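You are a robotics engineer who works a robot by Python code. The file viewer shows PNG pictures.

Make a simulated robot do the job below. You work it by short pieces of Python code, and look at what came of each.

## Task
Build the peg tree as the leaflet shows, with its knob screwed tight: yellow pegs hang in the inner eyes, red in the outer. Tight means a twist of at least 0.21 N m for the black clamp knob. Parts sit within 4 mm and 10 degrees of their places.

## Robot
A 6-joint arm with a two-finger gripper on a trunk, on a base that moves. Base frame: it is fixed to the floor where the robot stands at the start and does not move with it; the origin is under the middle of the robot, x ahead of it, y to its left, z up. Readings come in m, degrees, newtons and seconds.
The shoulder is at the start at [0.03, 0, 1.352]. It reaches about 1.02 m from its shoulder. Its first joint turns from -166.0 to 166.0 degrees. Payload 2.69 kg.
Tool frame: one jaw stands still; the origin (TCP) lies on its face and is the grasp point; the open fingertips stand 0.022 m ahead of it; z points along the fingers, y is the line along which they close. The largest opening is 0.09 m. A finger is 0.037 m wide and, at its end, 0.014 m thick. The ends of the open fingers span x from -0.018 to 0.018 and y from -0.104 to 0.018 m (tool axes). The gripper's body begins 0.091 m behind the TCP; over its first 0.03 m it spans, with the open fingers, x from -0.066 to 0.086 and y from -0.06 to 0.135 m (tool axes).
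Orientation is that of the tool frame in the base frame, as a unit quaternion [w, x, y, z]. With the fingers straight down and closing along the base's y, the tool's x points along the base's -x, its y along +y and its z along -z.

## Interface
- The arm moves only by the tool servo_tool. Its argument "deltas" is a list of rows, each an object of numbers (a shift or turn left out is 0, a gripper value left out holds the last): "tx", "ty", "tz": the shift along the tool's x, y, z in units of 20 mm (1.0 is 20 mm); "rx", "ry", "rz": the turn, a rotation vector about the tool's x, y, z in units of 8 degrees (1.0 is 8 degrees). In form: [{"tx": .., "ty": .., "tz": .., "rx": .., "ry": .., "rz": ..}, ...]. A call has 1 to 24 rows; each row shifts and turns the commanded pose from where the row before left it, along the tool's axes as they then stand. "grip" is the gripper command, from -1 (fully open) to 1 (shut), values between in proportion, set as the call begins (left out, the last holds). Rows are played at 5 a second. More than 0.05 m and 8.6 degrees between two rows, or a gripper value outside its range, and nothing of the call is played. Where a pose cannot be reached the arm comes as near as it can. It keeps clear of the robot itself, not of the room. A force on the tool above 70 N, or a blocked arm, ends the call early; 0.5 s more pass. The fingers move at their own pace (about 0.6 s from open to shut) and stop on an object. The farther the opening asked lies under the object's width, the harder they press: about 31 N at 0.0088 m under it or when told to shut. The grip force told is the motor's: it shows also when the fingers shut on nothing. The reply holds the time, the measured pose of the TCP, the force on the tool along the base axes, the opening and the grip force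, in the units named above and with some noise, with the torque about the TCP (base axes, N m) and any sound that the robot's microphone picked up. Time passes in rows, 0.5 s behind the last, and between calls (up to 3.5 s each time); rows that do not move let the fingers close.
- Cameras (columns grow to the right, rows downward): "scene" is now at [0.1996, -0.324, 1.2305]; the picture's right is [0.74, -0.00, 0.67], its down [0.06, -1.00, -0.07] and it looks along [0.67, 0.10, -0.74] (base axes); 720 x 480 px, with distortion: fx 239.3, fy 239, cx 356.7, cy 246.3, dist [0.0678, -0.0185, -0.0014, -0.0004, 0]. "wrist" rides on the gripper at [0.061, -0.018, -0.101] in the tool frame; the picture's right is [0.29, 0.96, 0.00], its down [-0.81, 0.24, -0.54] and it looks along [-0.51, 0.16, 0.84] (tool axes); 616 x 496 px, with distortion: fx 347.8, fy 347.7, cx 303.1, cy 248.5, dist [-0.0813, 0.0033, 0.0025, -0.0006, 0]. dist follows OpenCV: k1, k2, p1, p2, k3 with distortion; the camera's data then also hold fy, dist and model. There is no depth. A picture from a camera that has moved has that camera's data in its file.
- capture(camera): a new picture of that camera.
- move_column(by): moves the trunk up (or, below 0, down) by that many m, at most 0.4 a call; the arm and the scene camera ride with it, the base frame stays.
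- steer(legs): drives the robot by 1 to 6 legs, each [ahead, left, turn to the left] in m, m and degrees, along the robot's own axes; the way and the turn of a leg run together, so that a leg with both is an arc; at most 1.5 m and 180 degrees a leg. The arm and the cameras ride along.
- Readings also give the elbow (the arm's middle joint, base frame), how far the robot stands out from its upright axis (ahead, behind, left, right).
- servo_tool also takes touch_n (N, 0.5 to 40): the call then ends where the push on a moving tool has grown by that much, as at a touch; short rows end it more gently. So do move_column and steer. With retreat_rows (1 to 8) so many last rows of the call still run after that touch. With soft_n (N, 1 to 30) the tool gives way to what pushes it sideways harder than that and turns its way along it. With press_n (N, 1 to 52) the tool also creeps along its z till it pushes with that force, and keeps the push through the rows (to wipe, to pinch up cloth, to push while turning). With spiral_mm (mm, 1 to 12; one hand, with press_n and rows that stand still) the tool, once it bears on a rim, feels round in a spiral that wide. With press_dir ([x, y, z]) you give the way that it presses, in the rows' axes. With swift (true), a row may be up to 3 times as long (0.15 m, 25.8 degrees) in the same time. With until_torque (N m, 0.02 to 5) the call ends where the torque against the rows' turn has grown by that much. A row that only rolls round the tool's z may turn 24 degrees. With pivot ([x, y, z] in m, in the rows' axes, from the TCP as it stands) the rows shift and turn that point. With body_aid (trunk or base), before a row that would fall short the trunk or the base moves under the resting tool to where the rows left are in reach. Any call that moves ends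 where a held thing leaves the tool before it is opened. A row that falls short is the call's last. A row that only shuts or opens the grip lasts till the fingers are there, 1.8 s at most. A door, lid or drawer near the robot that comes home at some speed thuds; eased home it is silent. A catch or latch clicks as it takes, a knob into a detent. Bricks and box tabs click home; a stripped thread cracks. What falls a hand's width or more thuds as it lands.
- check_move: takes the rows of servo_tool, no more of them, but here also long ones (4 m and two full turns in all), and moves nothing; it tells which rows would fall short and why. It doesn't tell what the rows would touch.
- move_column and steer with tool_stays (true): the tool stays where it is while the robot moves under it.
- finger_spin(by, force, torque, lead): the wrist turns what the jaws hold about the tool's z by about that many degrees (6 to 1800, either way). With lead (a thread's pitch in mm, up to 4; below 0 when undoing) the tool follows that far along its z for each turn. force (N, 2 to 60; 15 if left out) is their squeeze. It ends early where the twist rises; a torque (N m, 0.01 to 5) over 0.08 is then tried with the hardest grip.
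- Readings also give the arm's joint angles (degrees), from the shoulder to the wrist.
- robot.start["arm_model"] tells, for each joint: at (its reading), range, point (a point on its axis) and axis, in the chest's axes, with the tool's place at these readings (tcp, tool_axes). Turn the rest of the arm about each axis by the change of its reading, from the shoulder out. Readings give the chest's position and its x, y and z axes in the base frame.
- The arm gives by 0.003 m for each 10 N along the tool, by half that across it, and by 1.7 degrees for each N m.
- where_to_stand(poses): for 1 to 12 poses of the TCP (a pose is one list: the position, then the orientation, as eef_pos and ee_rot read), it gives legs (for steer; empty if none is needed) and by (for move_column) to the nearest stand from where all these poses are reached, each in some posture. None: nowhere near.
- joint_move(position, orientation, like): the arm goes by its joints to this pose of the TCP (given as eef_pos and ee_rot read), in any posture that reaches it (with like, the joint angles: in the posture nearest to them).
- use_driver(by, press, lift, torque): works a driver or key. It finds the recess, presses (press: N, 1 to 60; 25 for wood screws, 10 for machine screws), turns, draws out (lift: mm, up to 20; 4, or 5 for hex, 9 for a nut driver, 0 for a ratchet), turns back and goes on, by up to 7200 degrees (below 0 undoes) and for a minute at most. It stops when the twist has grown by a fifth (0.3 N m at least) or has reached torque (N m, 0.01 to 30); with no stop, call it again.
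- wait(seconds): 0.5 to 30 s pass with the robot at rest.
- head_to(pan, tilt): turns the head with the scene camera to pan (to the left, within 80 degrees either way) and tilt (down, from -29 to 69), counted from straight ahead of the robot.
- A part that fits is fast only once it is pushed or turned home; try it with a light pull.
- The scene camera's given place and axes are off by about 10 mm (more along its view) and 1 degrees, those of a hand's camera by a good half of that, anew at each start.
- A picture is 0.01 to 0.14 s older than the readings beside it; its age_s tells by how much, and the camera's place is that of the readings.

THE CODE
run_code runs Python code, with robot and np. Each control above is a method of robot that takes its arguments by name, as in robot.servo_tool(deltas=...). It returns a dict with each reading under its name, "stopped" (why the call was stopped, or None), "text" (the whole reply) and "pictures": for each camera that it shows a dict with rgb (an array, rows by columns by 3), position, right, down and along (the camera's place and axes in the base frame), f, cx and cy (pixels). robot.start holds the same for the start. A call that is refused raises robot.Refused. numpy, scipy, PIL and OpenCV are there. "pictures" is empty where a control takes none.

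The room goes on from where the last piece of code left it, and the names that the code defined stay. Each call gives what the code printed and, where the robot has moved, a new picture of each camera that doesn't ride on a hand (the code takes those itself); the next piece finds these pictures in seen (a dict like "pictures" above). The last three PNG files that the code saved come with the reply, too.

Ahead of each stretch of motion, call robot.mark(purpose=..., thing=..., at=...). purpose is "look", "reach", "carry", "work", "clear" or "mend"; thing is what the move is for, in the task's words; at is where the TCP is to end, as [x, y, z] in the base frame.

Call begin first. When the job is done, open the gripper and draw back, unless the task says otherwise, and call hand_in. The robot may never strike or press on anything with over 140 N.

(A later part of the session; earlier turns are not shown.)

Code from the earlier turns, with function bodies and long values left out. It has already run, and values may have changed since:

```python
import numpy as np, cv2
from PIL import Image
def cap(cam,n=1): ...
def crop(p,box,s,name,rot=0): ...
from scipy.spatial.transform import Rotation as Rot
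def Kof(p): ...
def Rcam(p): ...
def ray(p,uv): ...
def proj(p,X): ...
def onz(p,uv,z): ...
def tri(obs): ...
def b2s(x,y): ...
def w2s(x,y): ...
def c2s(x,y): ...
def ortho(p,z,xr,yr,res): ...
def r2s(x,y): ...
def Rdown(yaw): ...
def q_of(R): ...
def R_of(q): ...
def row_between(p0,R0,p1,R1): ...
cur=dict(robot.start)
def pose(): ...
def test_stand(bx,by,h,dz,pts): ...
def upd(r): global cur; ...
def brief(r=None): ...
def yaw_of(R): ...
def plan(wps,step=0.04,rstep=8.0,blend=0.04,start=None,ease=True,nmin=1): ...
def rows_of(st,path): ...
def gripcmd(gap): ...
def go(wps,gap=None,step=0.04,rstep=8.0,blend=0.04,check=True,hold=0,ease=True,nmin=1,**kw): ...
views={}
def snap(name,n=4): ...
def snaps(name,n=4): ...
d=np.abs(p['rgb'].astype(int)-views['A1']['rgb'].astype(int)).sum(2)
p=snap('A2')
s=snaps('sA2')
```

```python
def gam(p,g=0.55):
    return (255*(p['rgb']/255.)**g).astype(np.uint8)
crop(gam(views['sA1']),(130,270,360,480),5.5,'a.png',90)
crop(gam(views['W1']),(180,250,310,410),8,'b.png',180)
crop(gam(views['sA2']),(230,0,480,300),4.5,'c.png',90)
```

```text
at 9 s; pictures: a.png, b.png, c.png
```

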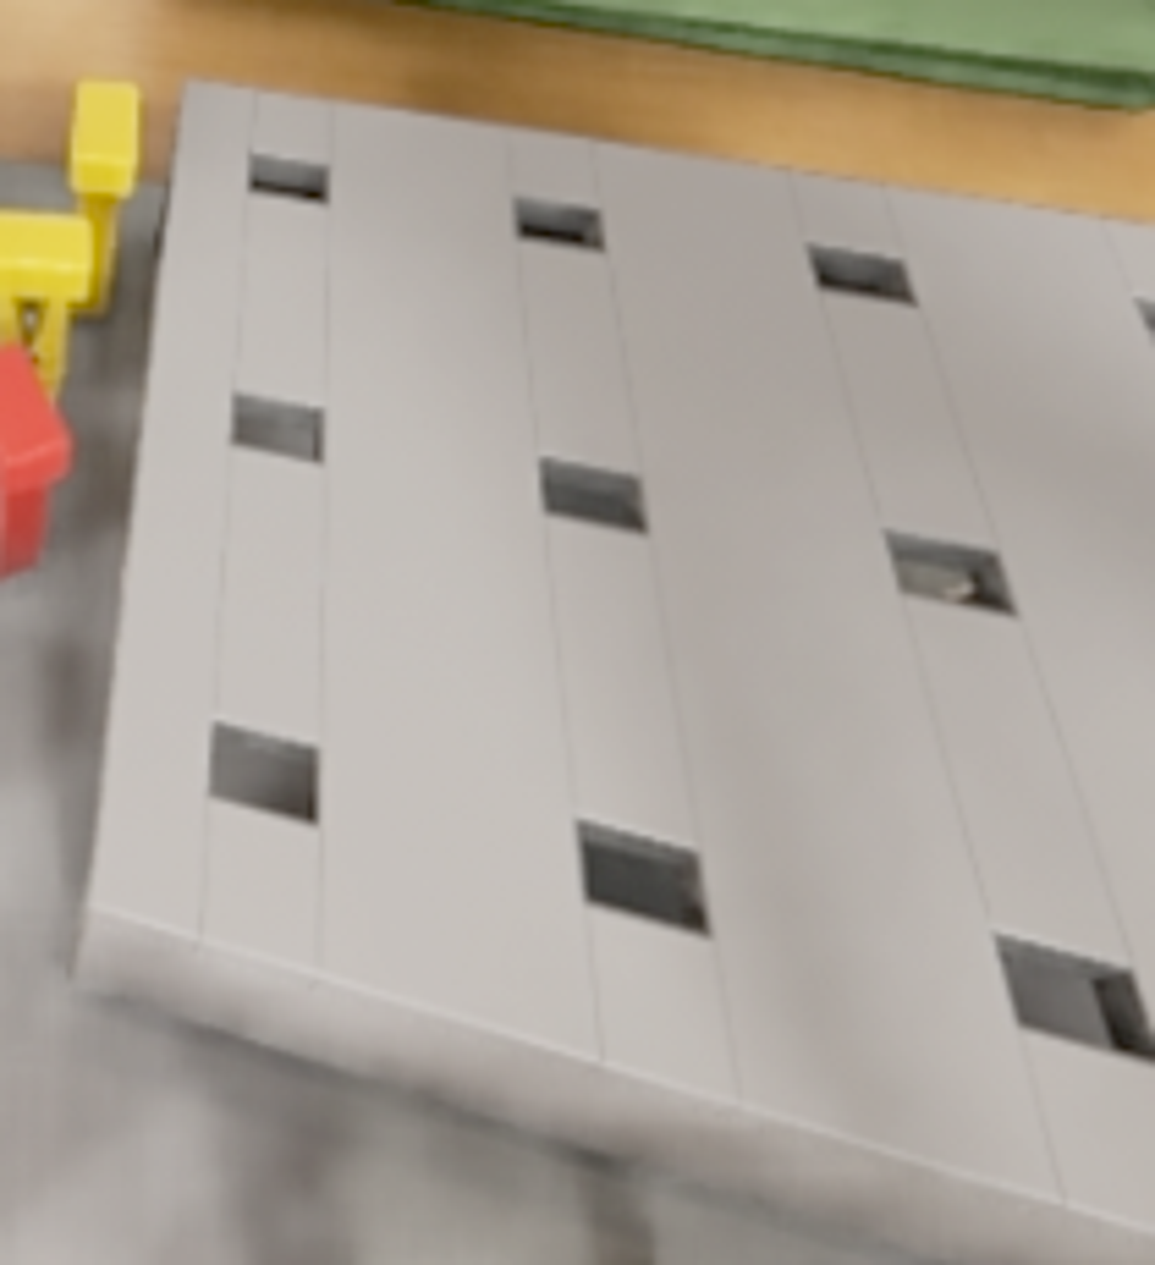

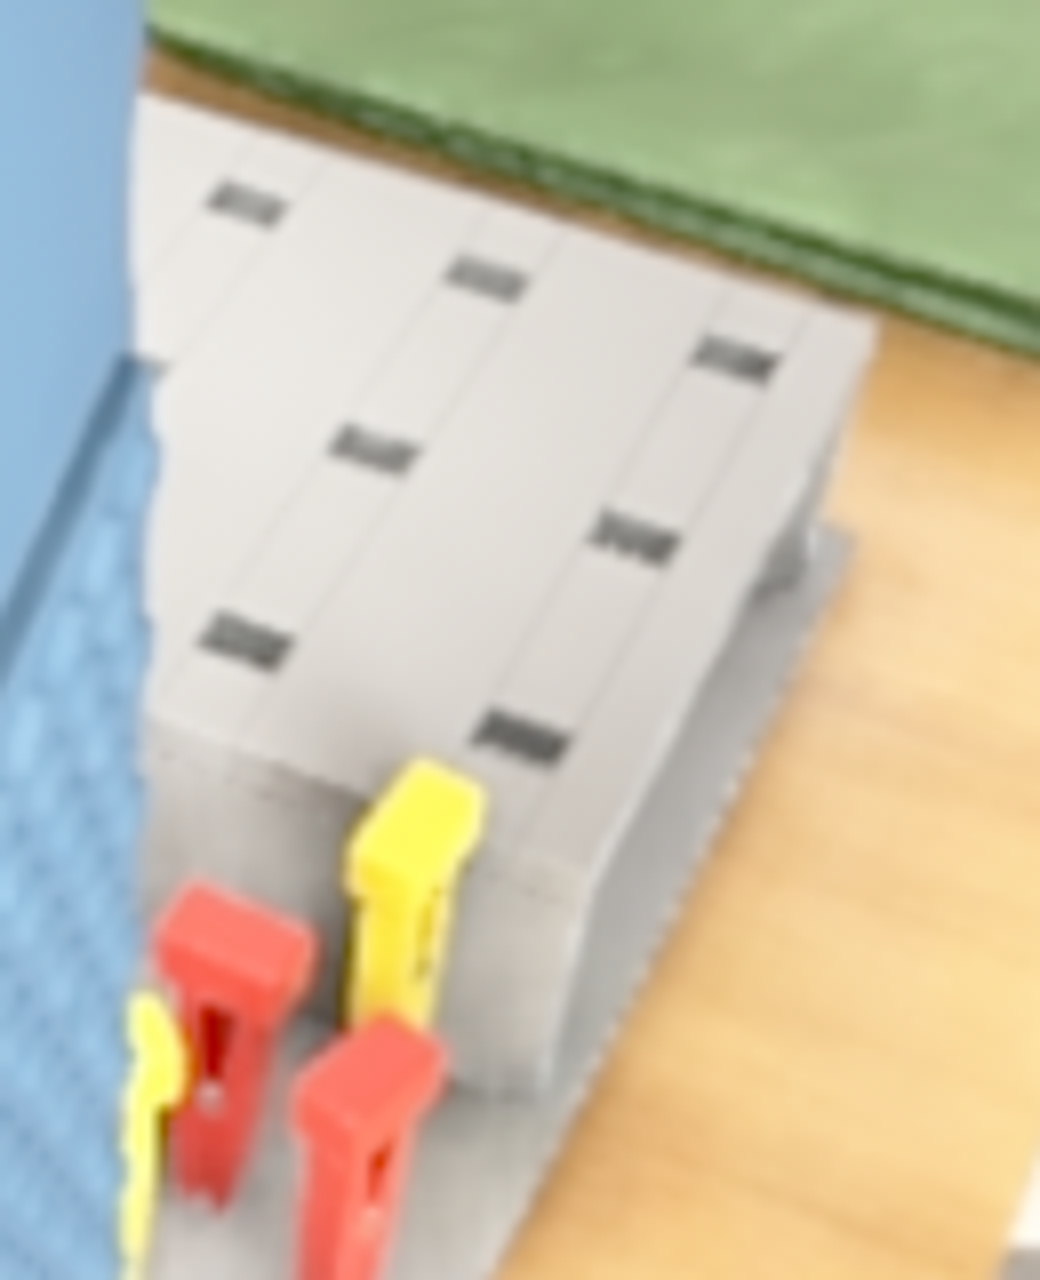

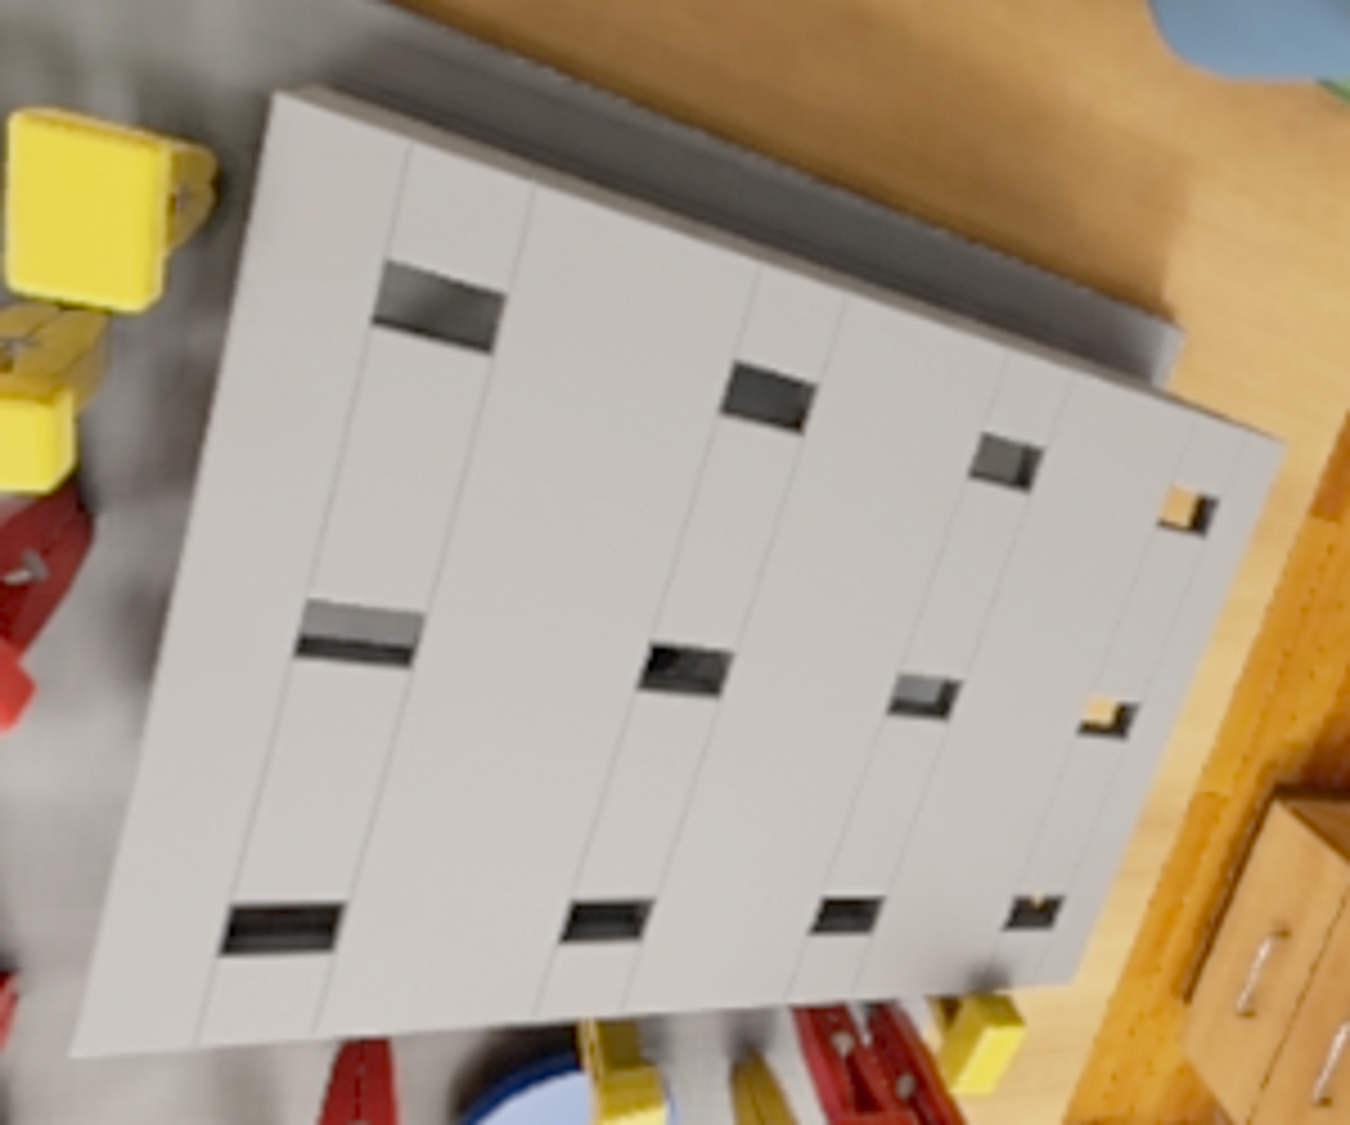

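```python
from scipy import ndimage as ndi
from scipy.optimize import least_squares
h00=np.array([0.7562,-0.538,0.866]);h03=np.array([0.7351,-0.7036,0.866]);h20=np.array([0.6431,-0.5172,0.866])
def blobs(p,amin=8,amax=900):
    g=p['rgb'].astype(float).mean(2); bg=ndi.grey_closing(g,size=(27,27))
    rgb=p['rgb'].astype(float); m=(g<0.72*bg)
    lab,n=ndi.label(m); out=[]
    for i,sl in enumerate(ndi.find_objects(lab)):
        mm=lab==i+1; a=mm.sum()
        if a<amin or a>amax: continue
        mm=ndi.binary_fill_holes(mm)
        ring=ndi.binary_dilation(mm,iterations=4)&~ndi.binary_dilation(mm,iterations=2)
        c=rgb[ring]; 
        if (c.max(1)-c.min(1)).max()>35 or c.mean(1).std()>8: continue
        yy,xx=np.nonzero(mm); out.append((xx.mean(),yy.mean(),a))
    return np.array(out)
for k in ['W1','A1','A2','S1','sA1','sA1b','sA2']:
    b=blobs(views[k]); P=np.array([onz(views[k],q[:2],0.866) for q in b])
    ok=(P[:,0]>0.58)&(P[:,0]<0.8)&(P[:,1]<-0.47)&(P[:,1]>-0.74)
    print(k); print(np.c_[b[ok],P[ok,:2]])
```

```text
W1
[[278.5932 329.1864  59.       0.6259  -0.6225]
 [230.0943 342.      53.       0.6751  -0.6884]
 [262.8837 353.1628  43.       0.6853  -0.6333]
 [217.5556 364.4889  45.       0.7346  -0.6993]
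 [248.6154 374.5385  39.       0.7449  -0.6446]
 [278.5278 383.8889  36.       0.7548  -0.5898]]
A1
[[180.3542 213.8667 240.       0.6166  -0.6788]
 [241.8027 239.4619 223.       0.6267  -0.6231]
 [162.0276 266.3204 181.       0.6772  -0.6898]
 [218.5528 287.9317 161.       0.6873  -0.6341]
 [147.1603 309.5344 131.       0.7375  -0.701 ]
 [199.4628 328.1488 121.       0.7478  -0.6452]
 [248.4359 345.094  117.       0.7579  -0.5898]]
A2
[[356.8045  17.7836 573.       0.7499  -0.5872]
 [428.4532  62.9085 481.       0.7602  -0.5318]]
S1
[[332.6512 248.5116  43.       0.6487  -0.5168]
 [355.375  255.4688  32.       0.7065  -0.528 ]
 [374.9259 261.5556  27.       0.7646  -0.5395]
 [327.6939 277.2653  49.       0.6379  -0.5707]
 [351.4722 282.1944  36.       0.6959  -0.582 ]
 [371.6071 286.4643  28.       0.7534  -0.5933]
 [322.5    307.8077  52.       0.6273  -0.6245]
 [347.3889 310.      36.       0.6854  -0.6351]
 [368.2857 312.2143  28.       0.7427  -0.6461]
 [342.8919 339.973   37.       0.6745  -0.6887]
 [364.7879 339.9697  33.       0.7319  -0.6998]]
sA1
[[218.8252 317.6224 286.       0.6496  -0.5166]
 [281.6667 320.0595 168.       0.7084  -0.5277]
 [326.8692 321.9813 107.       0.7668  -0.5385]
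 [318.5573 371.1603 131.       0.756   -0.5921]
 [269.3366 377.2376 202.       0.6979  -0.5814]
 [309.3444 426.1722 151.       0.7455  -0.6456]
 [255.1535 442.444  241.       0.6873  -0.6352]
 [177.7156 465.331  429.       0.6289  -0.6245]
 [302.     478.3077  13.       0.7382  -0.6919]]
sA1b
[[607.125  197.25     8.       0.5994  -0.6104]
 [629.7039 237.3075 439.       0.6253  -0.6395]
 [715.1064 270.3404  94.       0.6818  -0.6566]]
sA2
[[261.5514   1.6168 107.       0.6374  -0.4865]
 [273.1429  61.994  336.       0.6392  -0.5222]
 [338.2795  79.1014 365.       0.6992  -0.5342]
 [410.8568  96.9538 433.       0.7596  -0.5463]
 [274.7143 134.3418 196.       0.6276  -0.5777]
 [330.4381 151.6681 226.       0.6881  -0.5895]
 [390.9574 170.1085 258.       0.7486  -0.6016]
 [276.0152 187.7273 132.       0.6165  -0.633 ]
 [324.3916 204.8671 143.       0.6768  -0.6451]
 [376.5212 223.1394 165.       0.7373  -0.6573]
 [276.4681 229.1809  94.       0.6051  -0.6885]]
at 9 s; pictures: none, as the robot has not moved
```

```python
def wr(x,y,s=2): return (616-x/s-.5,496-y/s-.5)   # from my 180-rotated, 2x pictures
U=np.array([0.1805,0.9836,0]); V=np.array([0.9836,-0.1805,0]); Z=np.array([0,0,1.])
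RC=np.array([0.6922,-0.6065,0])
def uvz(P): P=np.array(P); return np.array([(P-RC)@U,(P-RC)@V,P[2]])
def frm(u,v,z): return RC+u*U+v*V+z*Z
for k,uv in [('A1',(990,354)),('A1',(906,636)),('A2',(359,763))]: print(k,uvz(onz(views[k],wr(*uv),0.866)))
print('table right edge',[uvz(onz(views['A1'],wr(*uv),0.787)) for uv in [(1105,380),(1043,760)]],[uvz(onz(views['A2'],wr(*uv),0.787)) for uv in [(1130,985)]])
print('mat right edge',[uvz(onz(views['A1'],wr(*uv),0.789)) for uv in [(768,985),(870,700)]])
print('mat back left corner',tri([(views['A2'],wr(115,556)),(views['sA1'],(480*0+ (1248-348)/2.6,455/2.6))]))
print('bed leg',onz(views['W1'],wr(912,668),0))
from scipy.spatial.transform import Slerp
def plan6(wps,step=0.04,rstep=8.0,blend=0.04,start=None,ease=True,nmin=1):
    p0,R0=start or pose()
    P=[p0]+[np.array(w[0],float) for w in wps]; Rs=Rot.from_matrix([R0]+[w[1] for w in wps]); sl=Slerp(np.arange(len(P)),Rs)
    W=[np.r_[p,i] for i,p in enumerate(P)]; pts=[W[0]]
    for i in range(1,len(W)-1):
        a,b,c=W[i-1],W[i],W[i+1]
        la=np.linalg.norm((b-a)[:3])+1e-9; lc=np.linalg.norm((c-b)[:3])+1e-9
        A=b+(a-b)*min(blend/la,0.5); C=b+(c-b)*min(blend/lc,0.5)
        for t in np.linspace(0,1,12): pts.append((1-t)**2*A+2*t*(1-t)*b+t*t*C)
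    pts.append(W[-1]); pts=np.array(pts); pts[:,3]=np.clip(pts[:,3],0,len(P)-1)
    RR=sl(pts[:,3]); da=np.degrees((RR[:-1].inv()*RR[1:]).magnitude())
    cost=np.maximum(np.linalg.norm(np.diff(pts[:,:3],axis=0),axis=1)/step,da/rstep)+1e-9
    s=np.r_[0,np.cumsum(cost)]; L=s[-1]
    if ease and L>1.5:
        n=int(np.ceil(L+1.2)); w=np.ones(n); w[0]=0.5; w[-1]=0.35
        if n>4: w[-2]=0.8
        while L/w.sum()>1.0: w=np.insert(w,1,1.0)
    else: w=np.ones(max(nmin,int(np.ceil(L))))
    ss=np.cumsum(w)/w.sum()*L
    Q=np.stack([np.interp(ss,s,pts[:,k]) for k in range(4)],1)
    return (p0,R0),[(q[:3],sl(min(q[3],len(P)-1)).as_matrix()) for q in Q]
def go6(wps,gap=None,step=0.04,rstep=8.0,blend=0.04,check=True,hold=0,ease=True,nmin=1,dry=False,**kw):
    st,path=plan6(wps,step,rstep,blend,ease=ease,nmin=nmin)
    rows=rows_of(st,path)+[dict(tx=0.0)]*hold
    if gap is not None: kw['grip']=gripcmd(gap)
    for i in range(0,len(rows),24):
        rr=rows[i:i+24]
        if check or dry:
            t=robot.check_move(deltas=rr)['text']
            if dry: print(len(rows),t); return
            if 'every row is in reach' not in t: print('CHECK:',t); return None
        r=upd(robot.servo_tool(deltas=rr,**kw))
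        if r['stopped']: break
    brief(); print('   err mm',np.round((np.array(cur['eef_pos'])-path[-1][0])*1000,1),'rows',len(rows))
    return cur
def Rtilt(yaw,t): # fingers lean toward the tool's -x by t degrees
    return Rdown(yaw)@Rot.from_euler('y',-t,degrees=True).as_matrix()
RL=Rtilt(79.6,30); print(RL)
go6([(frm(-0.155,-0.055,0.98),RL)],dry=True)
```

```text
A1 [-0.1079  0.0882  0.866 ]
A1 [-0.1076 -0.0867  0.866 ]
A2 [0.1108 0.0783 0.866 ]
table right edge [array([-0.2027,  0.1972,  0.787 ]), array([-0.2041, -0.0777,  0.787 ])] [array([-0.2013,  0.1438,  0.787 ])]
mat right edge [array([-0.1162, -0.2228,  0.789 ]), array([-0.1167, -0.0869,  0.789 ])]
mat back left corner (array([ 0.8454, -0.313 ,  0.809 ]), [[-0.4, -0.6], [0.3, -0.3]])
bed leg [ 0.7844 -1.0912  0.    ]
[[-0.1563 -0.9836  0.0903]
 [-0.8518  0.1805  0.4918]
 [-0.5     0.     -0.866 ]]
12 every row is in reach
at 9 s; pictures: scene
```

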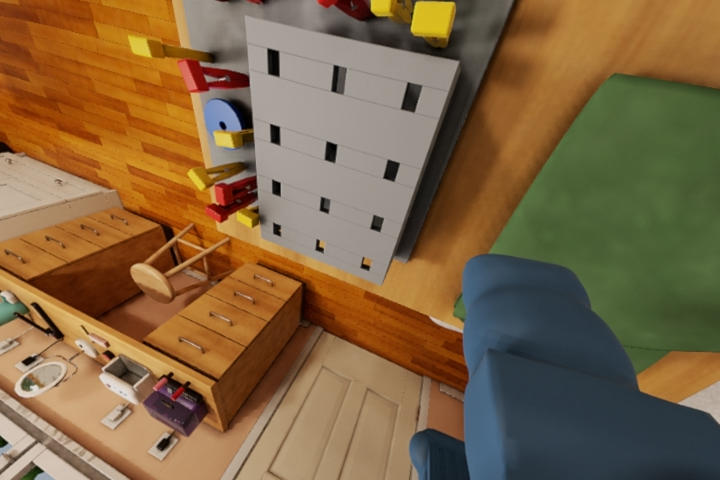

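```python
print(tri([(views['W1'],wr(220,385)),(views['A1'],wr(32,552))]))
print(tri([(views['W1'],wr(679,598)),(views['W0'],w2s(912,1076))]))
print(tri([(views['A1'],wr(564,750)),(views['W0'],w2s(655,825))]))
print(tri([(views['A1'],wr(359,763)),(views['A2'],wr(359,763))]) if False else '')
print(tri([(views['A1'],wr(990,354)),(views['W1'],wr(831,253))]))
print(tri([(views['A1'],wr(32,552)),(views['sA1'],((1248-1102)/2.6-.5,5/2.6-.5))]))
robot.mark(purpose='reach',thing='hub',at=list(frm(-0.158,-0.055,0.98)))
go6([(frm(-0.158,-0.055,0.98),RL)])
p=snap('B1'); crop(p,(0,0,616,496),2,'a.png',180)
s=snaps('sB1')
```

```text
(array([ 0.5252, -0.2427,  0.798 ]), [[0.4, 0.4], [-0.6, -0.5]])
(array([ 0.4438, -0.6775,  0.7993]), [[-0.5, -1.3], [0.5, 1.1]])
(array([ 0.5141, -0.5739,  0.8198]), [[-1.5, -1.4], [0.8, 0.7]])

(array([ 0.7545, -0.7265,  0.8684]), [[1.0, -1.3], [-0.5, 0.8]])
(array([ 0.5286, -0.236 ,  0.7901]), [[-3.0, 0.3], [-3.1, -4.5]])
t11.8 [ 0.6105 -0.7516  0.9783] yaw 80.0 tilt 30.1 F [0.4, 0.0, -0.7] T [0.02, -0.01, -0.01] gap 0.0901 gf 0.0 stop None J [59.3, 81.4, 0.0, 44.2, 19.9, 78.3, -147.6]
   err mm [ 0.9  0.4 -1.7] rows 12
at 12 s; pictures: scene, a.png
```

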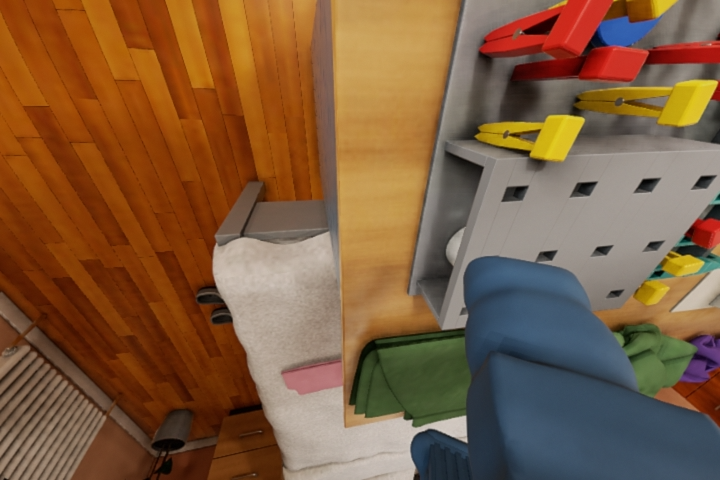

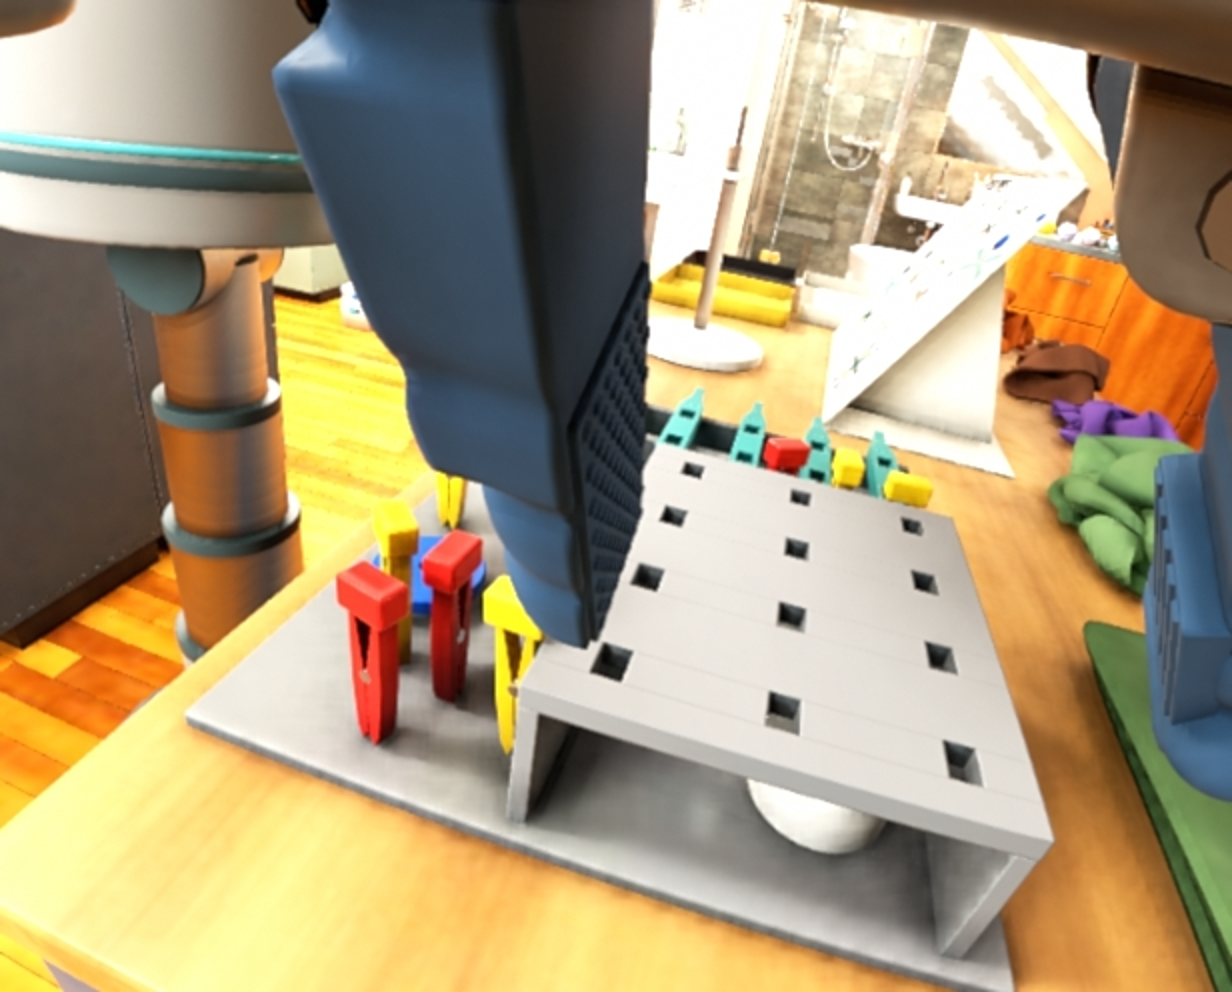

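```python
robot.mark(purpose='reach',thing='hub',at=list(frm(-0.158,-0.055,0.845)))
r=upd(robot.move_column(by=-0.135)); brief()
p=snap('B2',8); crop(p,(0,0,616,496),2,'a.png',180)
s=snaps('sB2',8)
crop(gam(p,0.6),(0,130,330,400),4,'b.png',180)
```

```text
t13.8 [ 0.6115 -0.7521  0.8436] yaw 79.8 tilt 30.0 F [0.3, 0.1, 0.1] T [0.0, 0.02, 0.0] gap 0.0901 gf 0.1 stop None J [59.2, 81.6, 0.0, 43.8, 19.9, 78.5, -147.3]
at 14 s; pictures: scene, a.png, b.png
```

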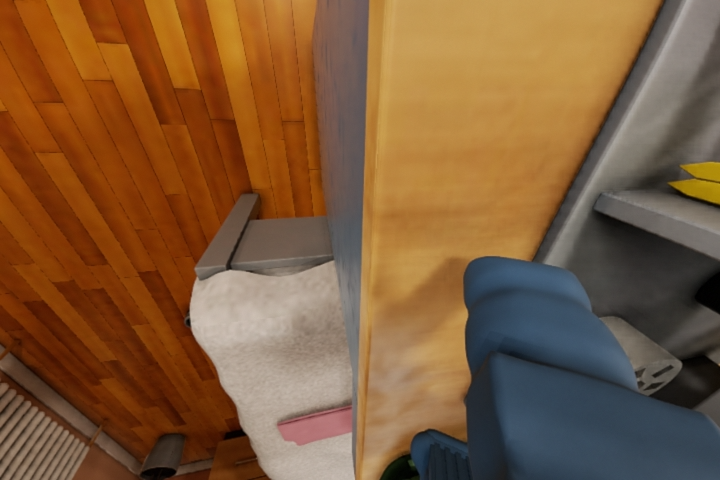

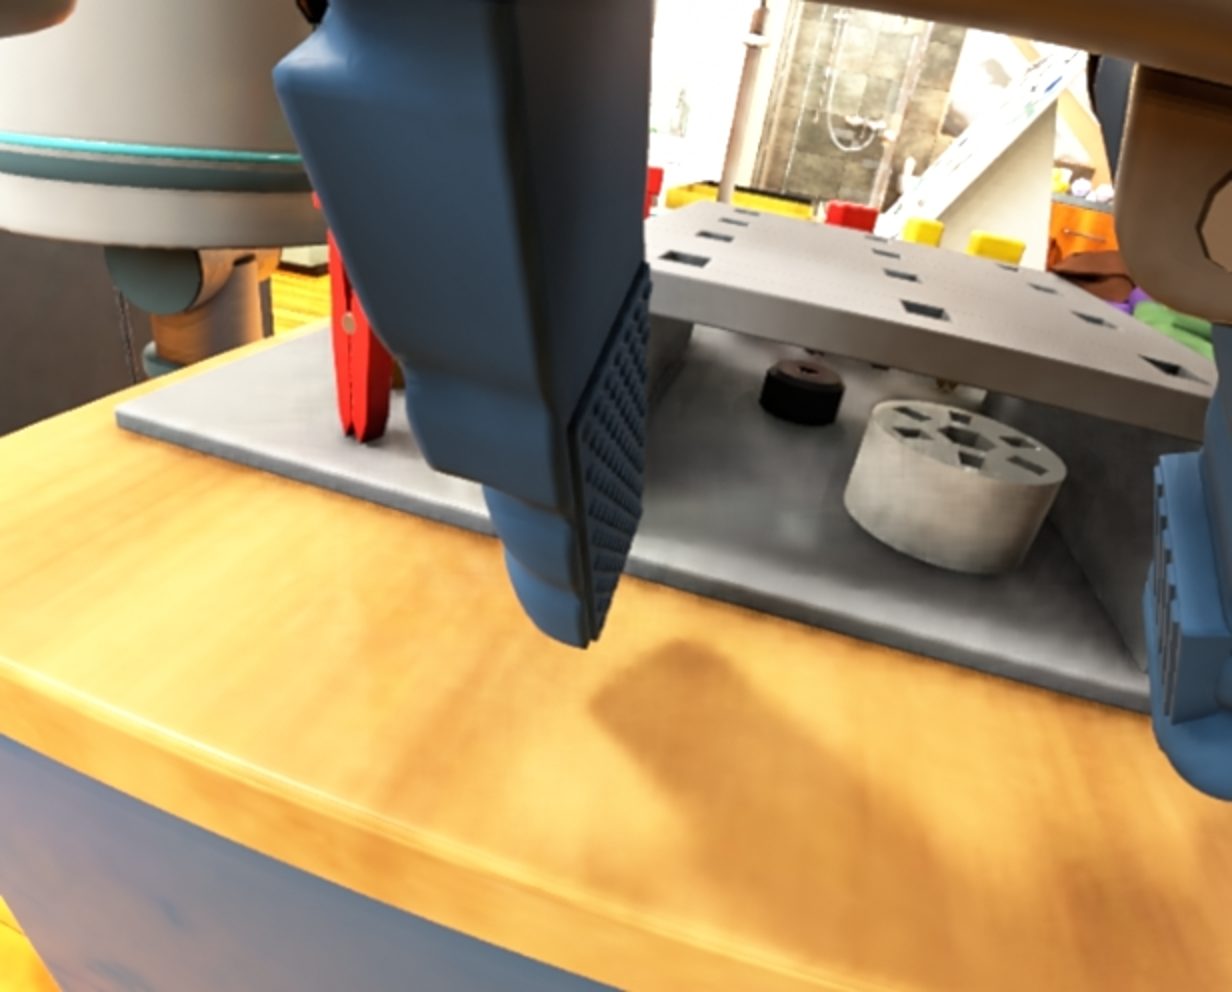

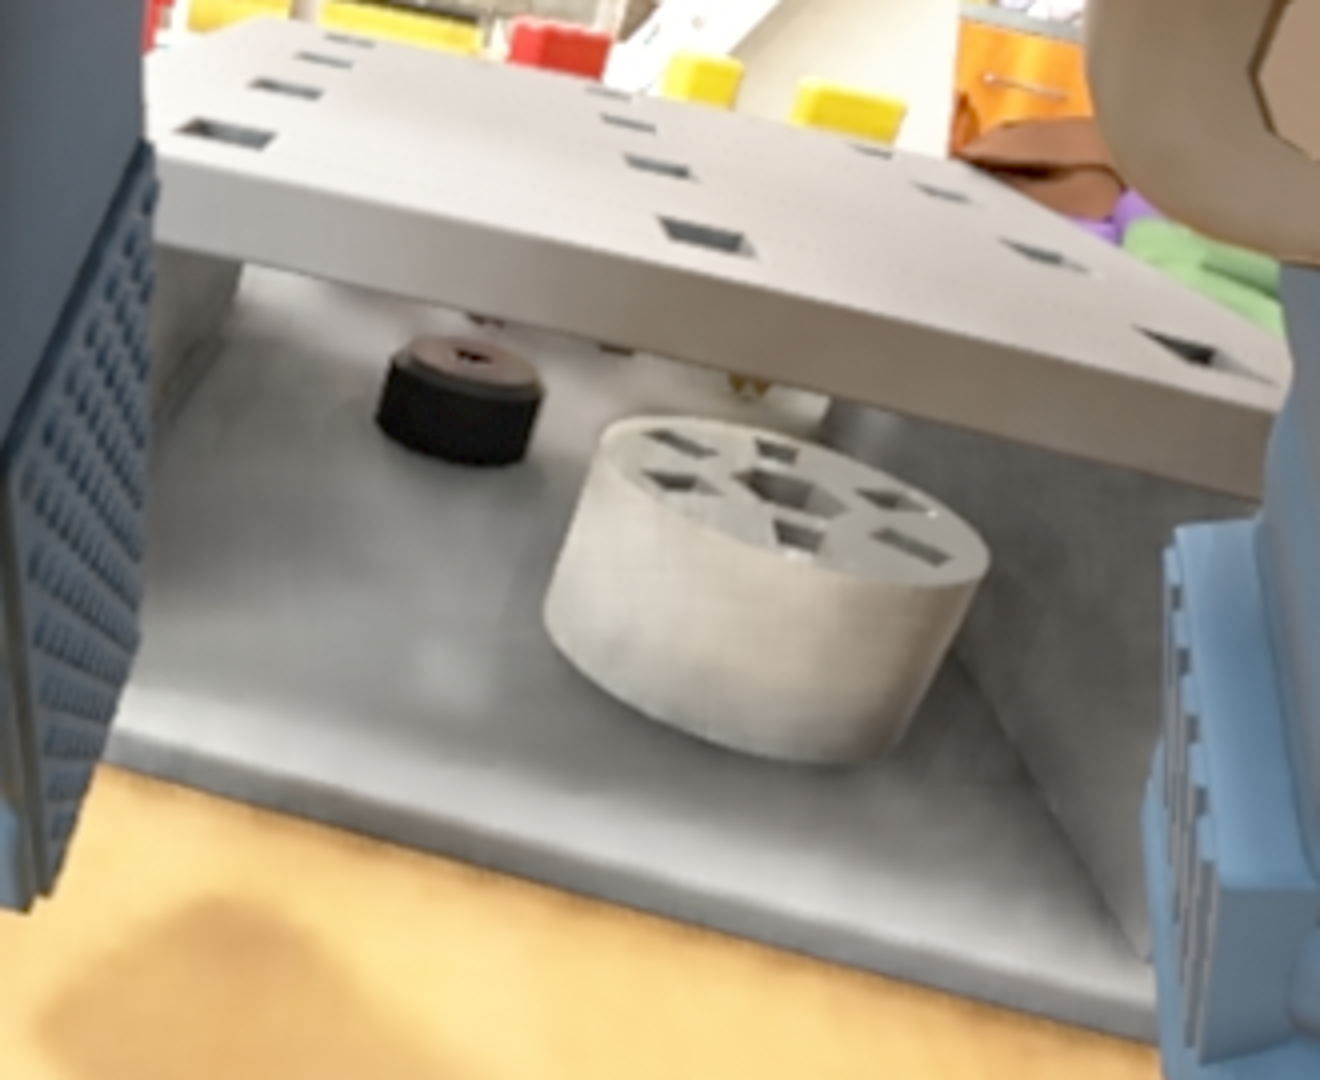

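```python
OBS={}   # view -> {point: uv}
def addobs(v,name,uv): OBS.setdefault(v,{})[name]=np.array(uv,float)
H0={f'h{r}{c}':frm((1.5-c)*0.0565,(1-r)*0.0612,0.866) for r in range(3) for c in range(4)}
for k in ['W1','A1','A1b','A2','B1','S1','sA1','sA1b','sA2','sB1']:
    b=blobs(views[k]); 
    for q in b:
        P=onz(views[k],q[:2],0.866); n=min(H0,key=lambda n:np.linalg.norm(H0[n]-P)); d=np.linalg.norm(H0[n]-P)
        h,w=views[k]['rgb'].shape[:2]
        if d<0.02 and q[2]>20 and 14<q[0]<w-14 and 12<q[1]<h-12: addobs(k,n,q[:2])
    print(k,sorted(OBS.get(k,{})))
def grid(p,box,s,name,g=1.0,pts=None,tick=10):
    im=Image.fromarray(gam(p,g) if g!=1 else p['rgb']).crop(box); im=im.resize((int(im.width*s),int(im.height*s)),Image.BICUBIC); a=np.array(im)
    if pts is not None:
        for uv in pts:
            if not np.all(np.isfinite(uv)) or np.abs(uv).max()>5000: continue
            c=(int(round((uv[0]+.5-box[0])*s)),int(round((uv[1]+.5-box[1])*s))); cv2.circle(a,c,2,(255,0,255),-1)
    Image.fromarray(a).save(name)
def g2p(box,s,x,y): return np.array([box[0]+x/s-.5,box[1]+y/s-.5])
grid(views['B1'],(60,0,400,260),4,'a.png',pts=list(OBS['B1'].values()))
grid(views['B2'],(0,130,340,400),4,'b.png',g=0.7)
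grid(views['sB1'],(390,0,720,340),4,'c.png',pts=list(OBS['sB1'].values()))
```

```text
W1 ['h01', 'h02', 'h03', 'h12', 'h13', 'h22']
A1 ['h01', 'h02', 'h03', 'h12', 'h13', 'h22', 'h23']
A1b ['h01', 'h02', 'h03', 'h12', 'h13', 'h22', 'h23']
A2 ['h00', 'h01']
B1 ['h00', 'h01', 'h02', 'h03', 'h10', 'h11', 'h12', 'h13', 'h20', 'h21', 'h22']
S1 ['h00', 'h01', 'h02', 'h03', 'h10', 'h11', 'h12', 'h13', 'h20', 'h21', 'h22']
sA1 ['h00', 'h01', 'h02', 'h10', 'h11', 'h12', 'h20', 'h22']
sA1b ['h22']
sA2 ['h00', 'h01', 'h02', 'h10', 'h11', 'h12', 'h20', 'h21', 'h22', 'h23']
sB1 ['h00', 'h11', 'h21', 'h22', 'h23']
at 14 s; pictures: a.png, b.png, c.png
```

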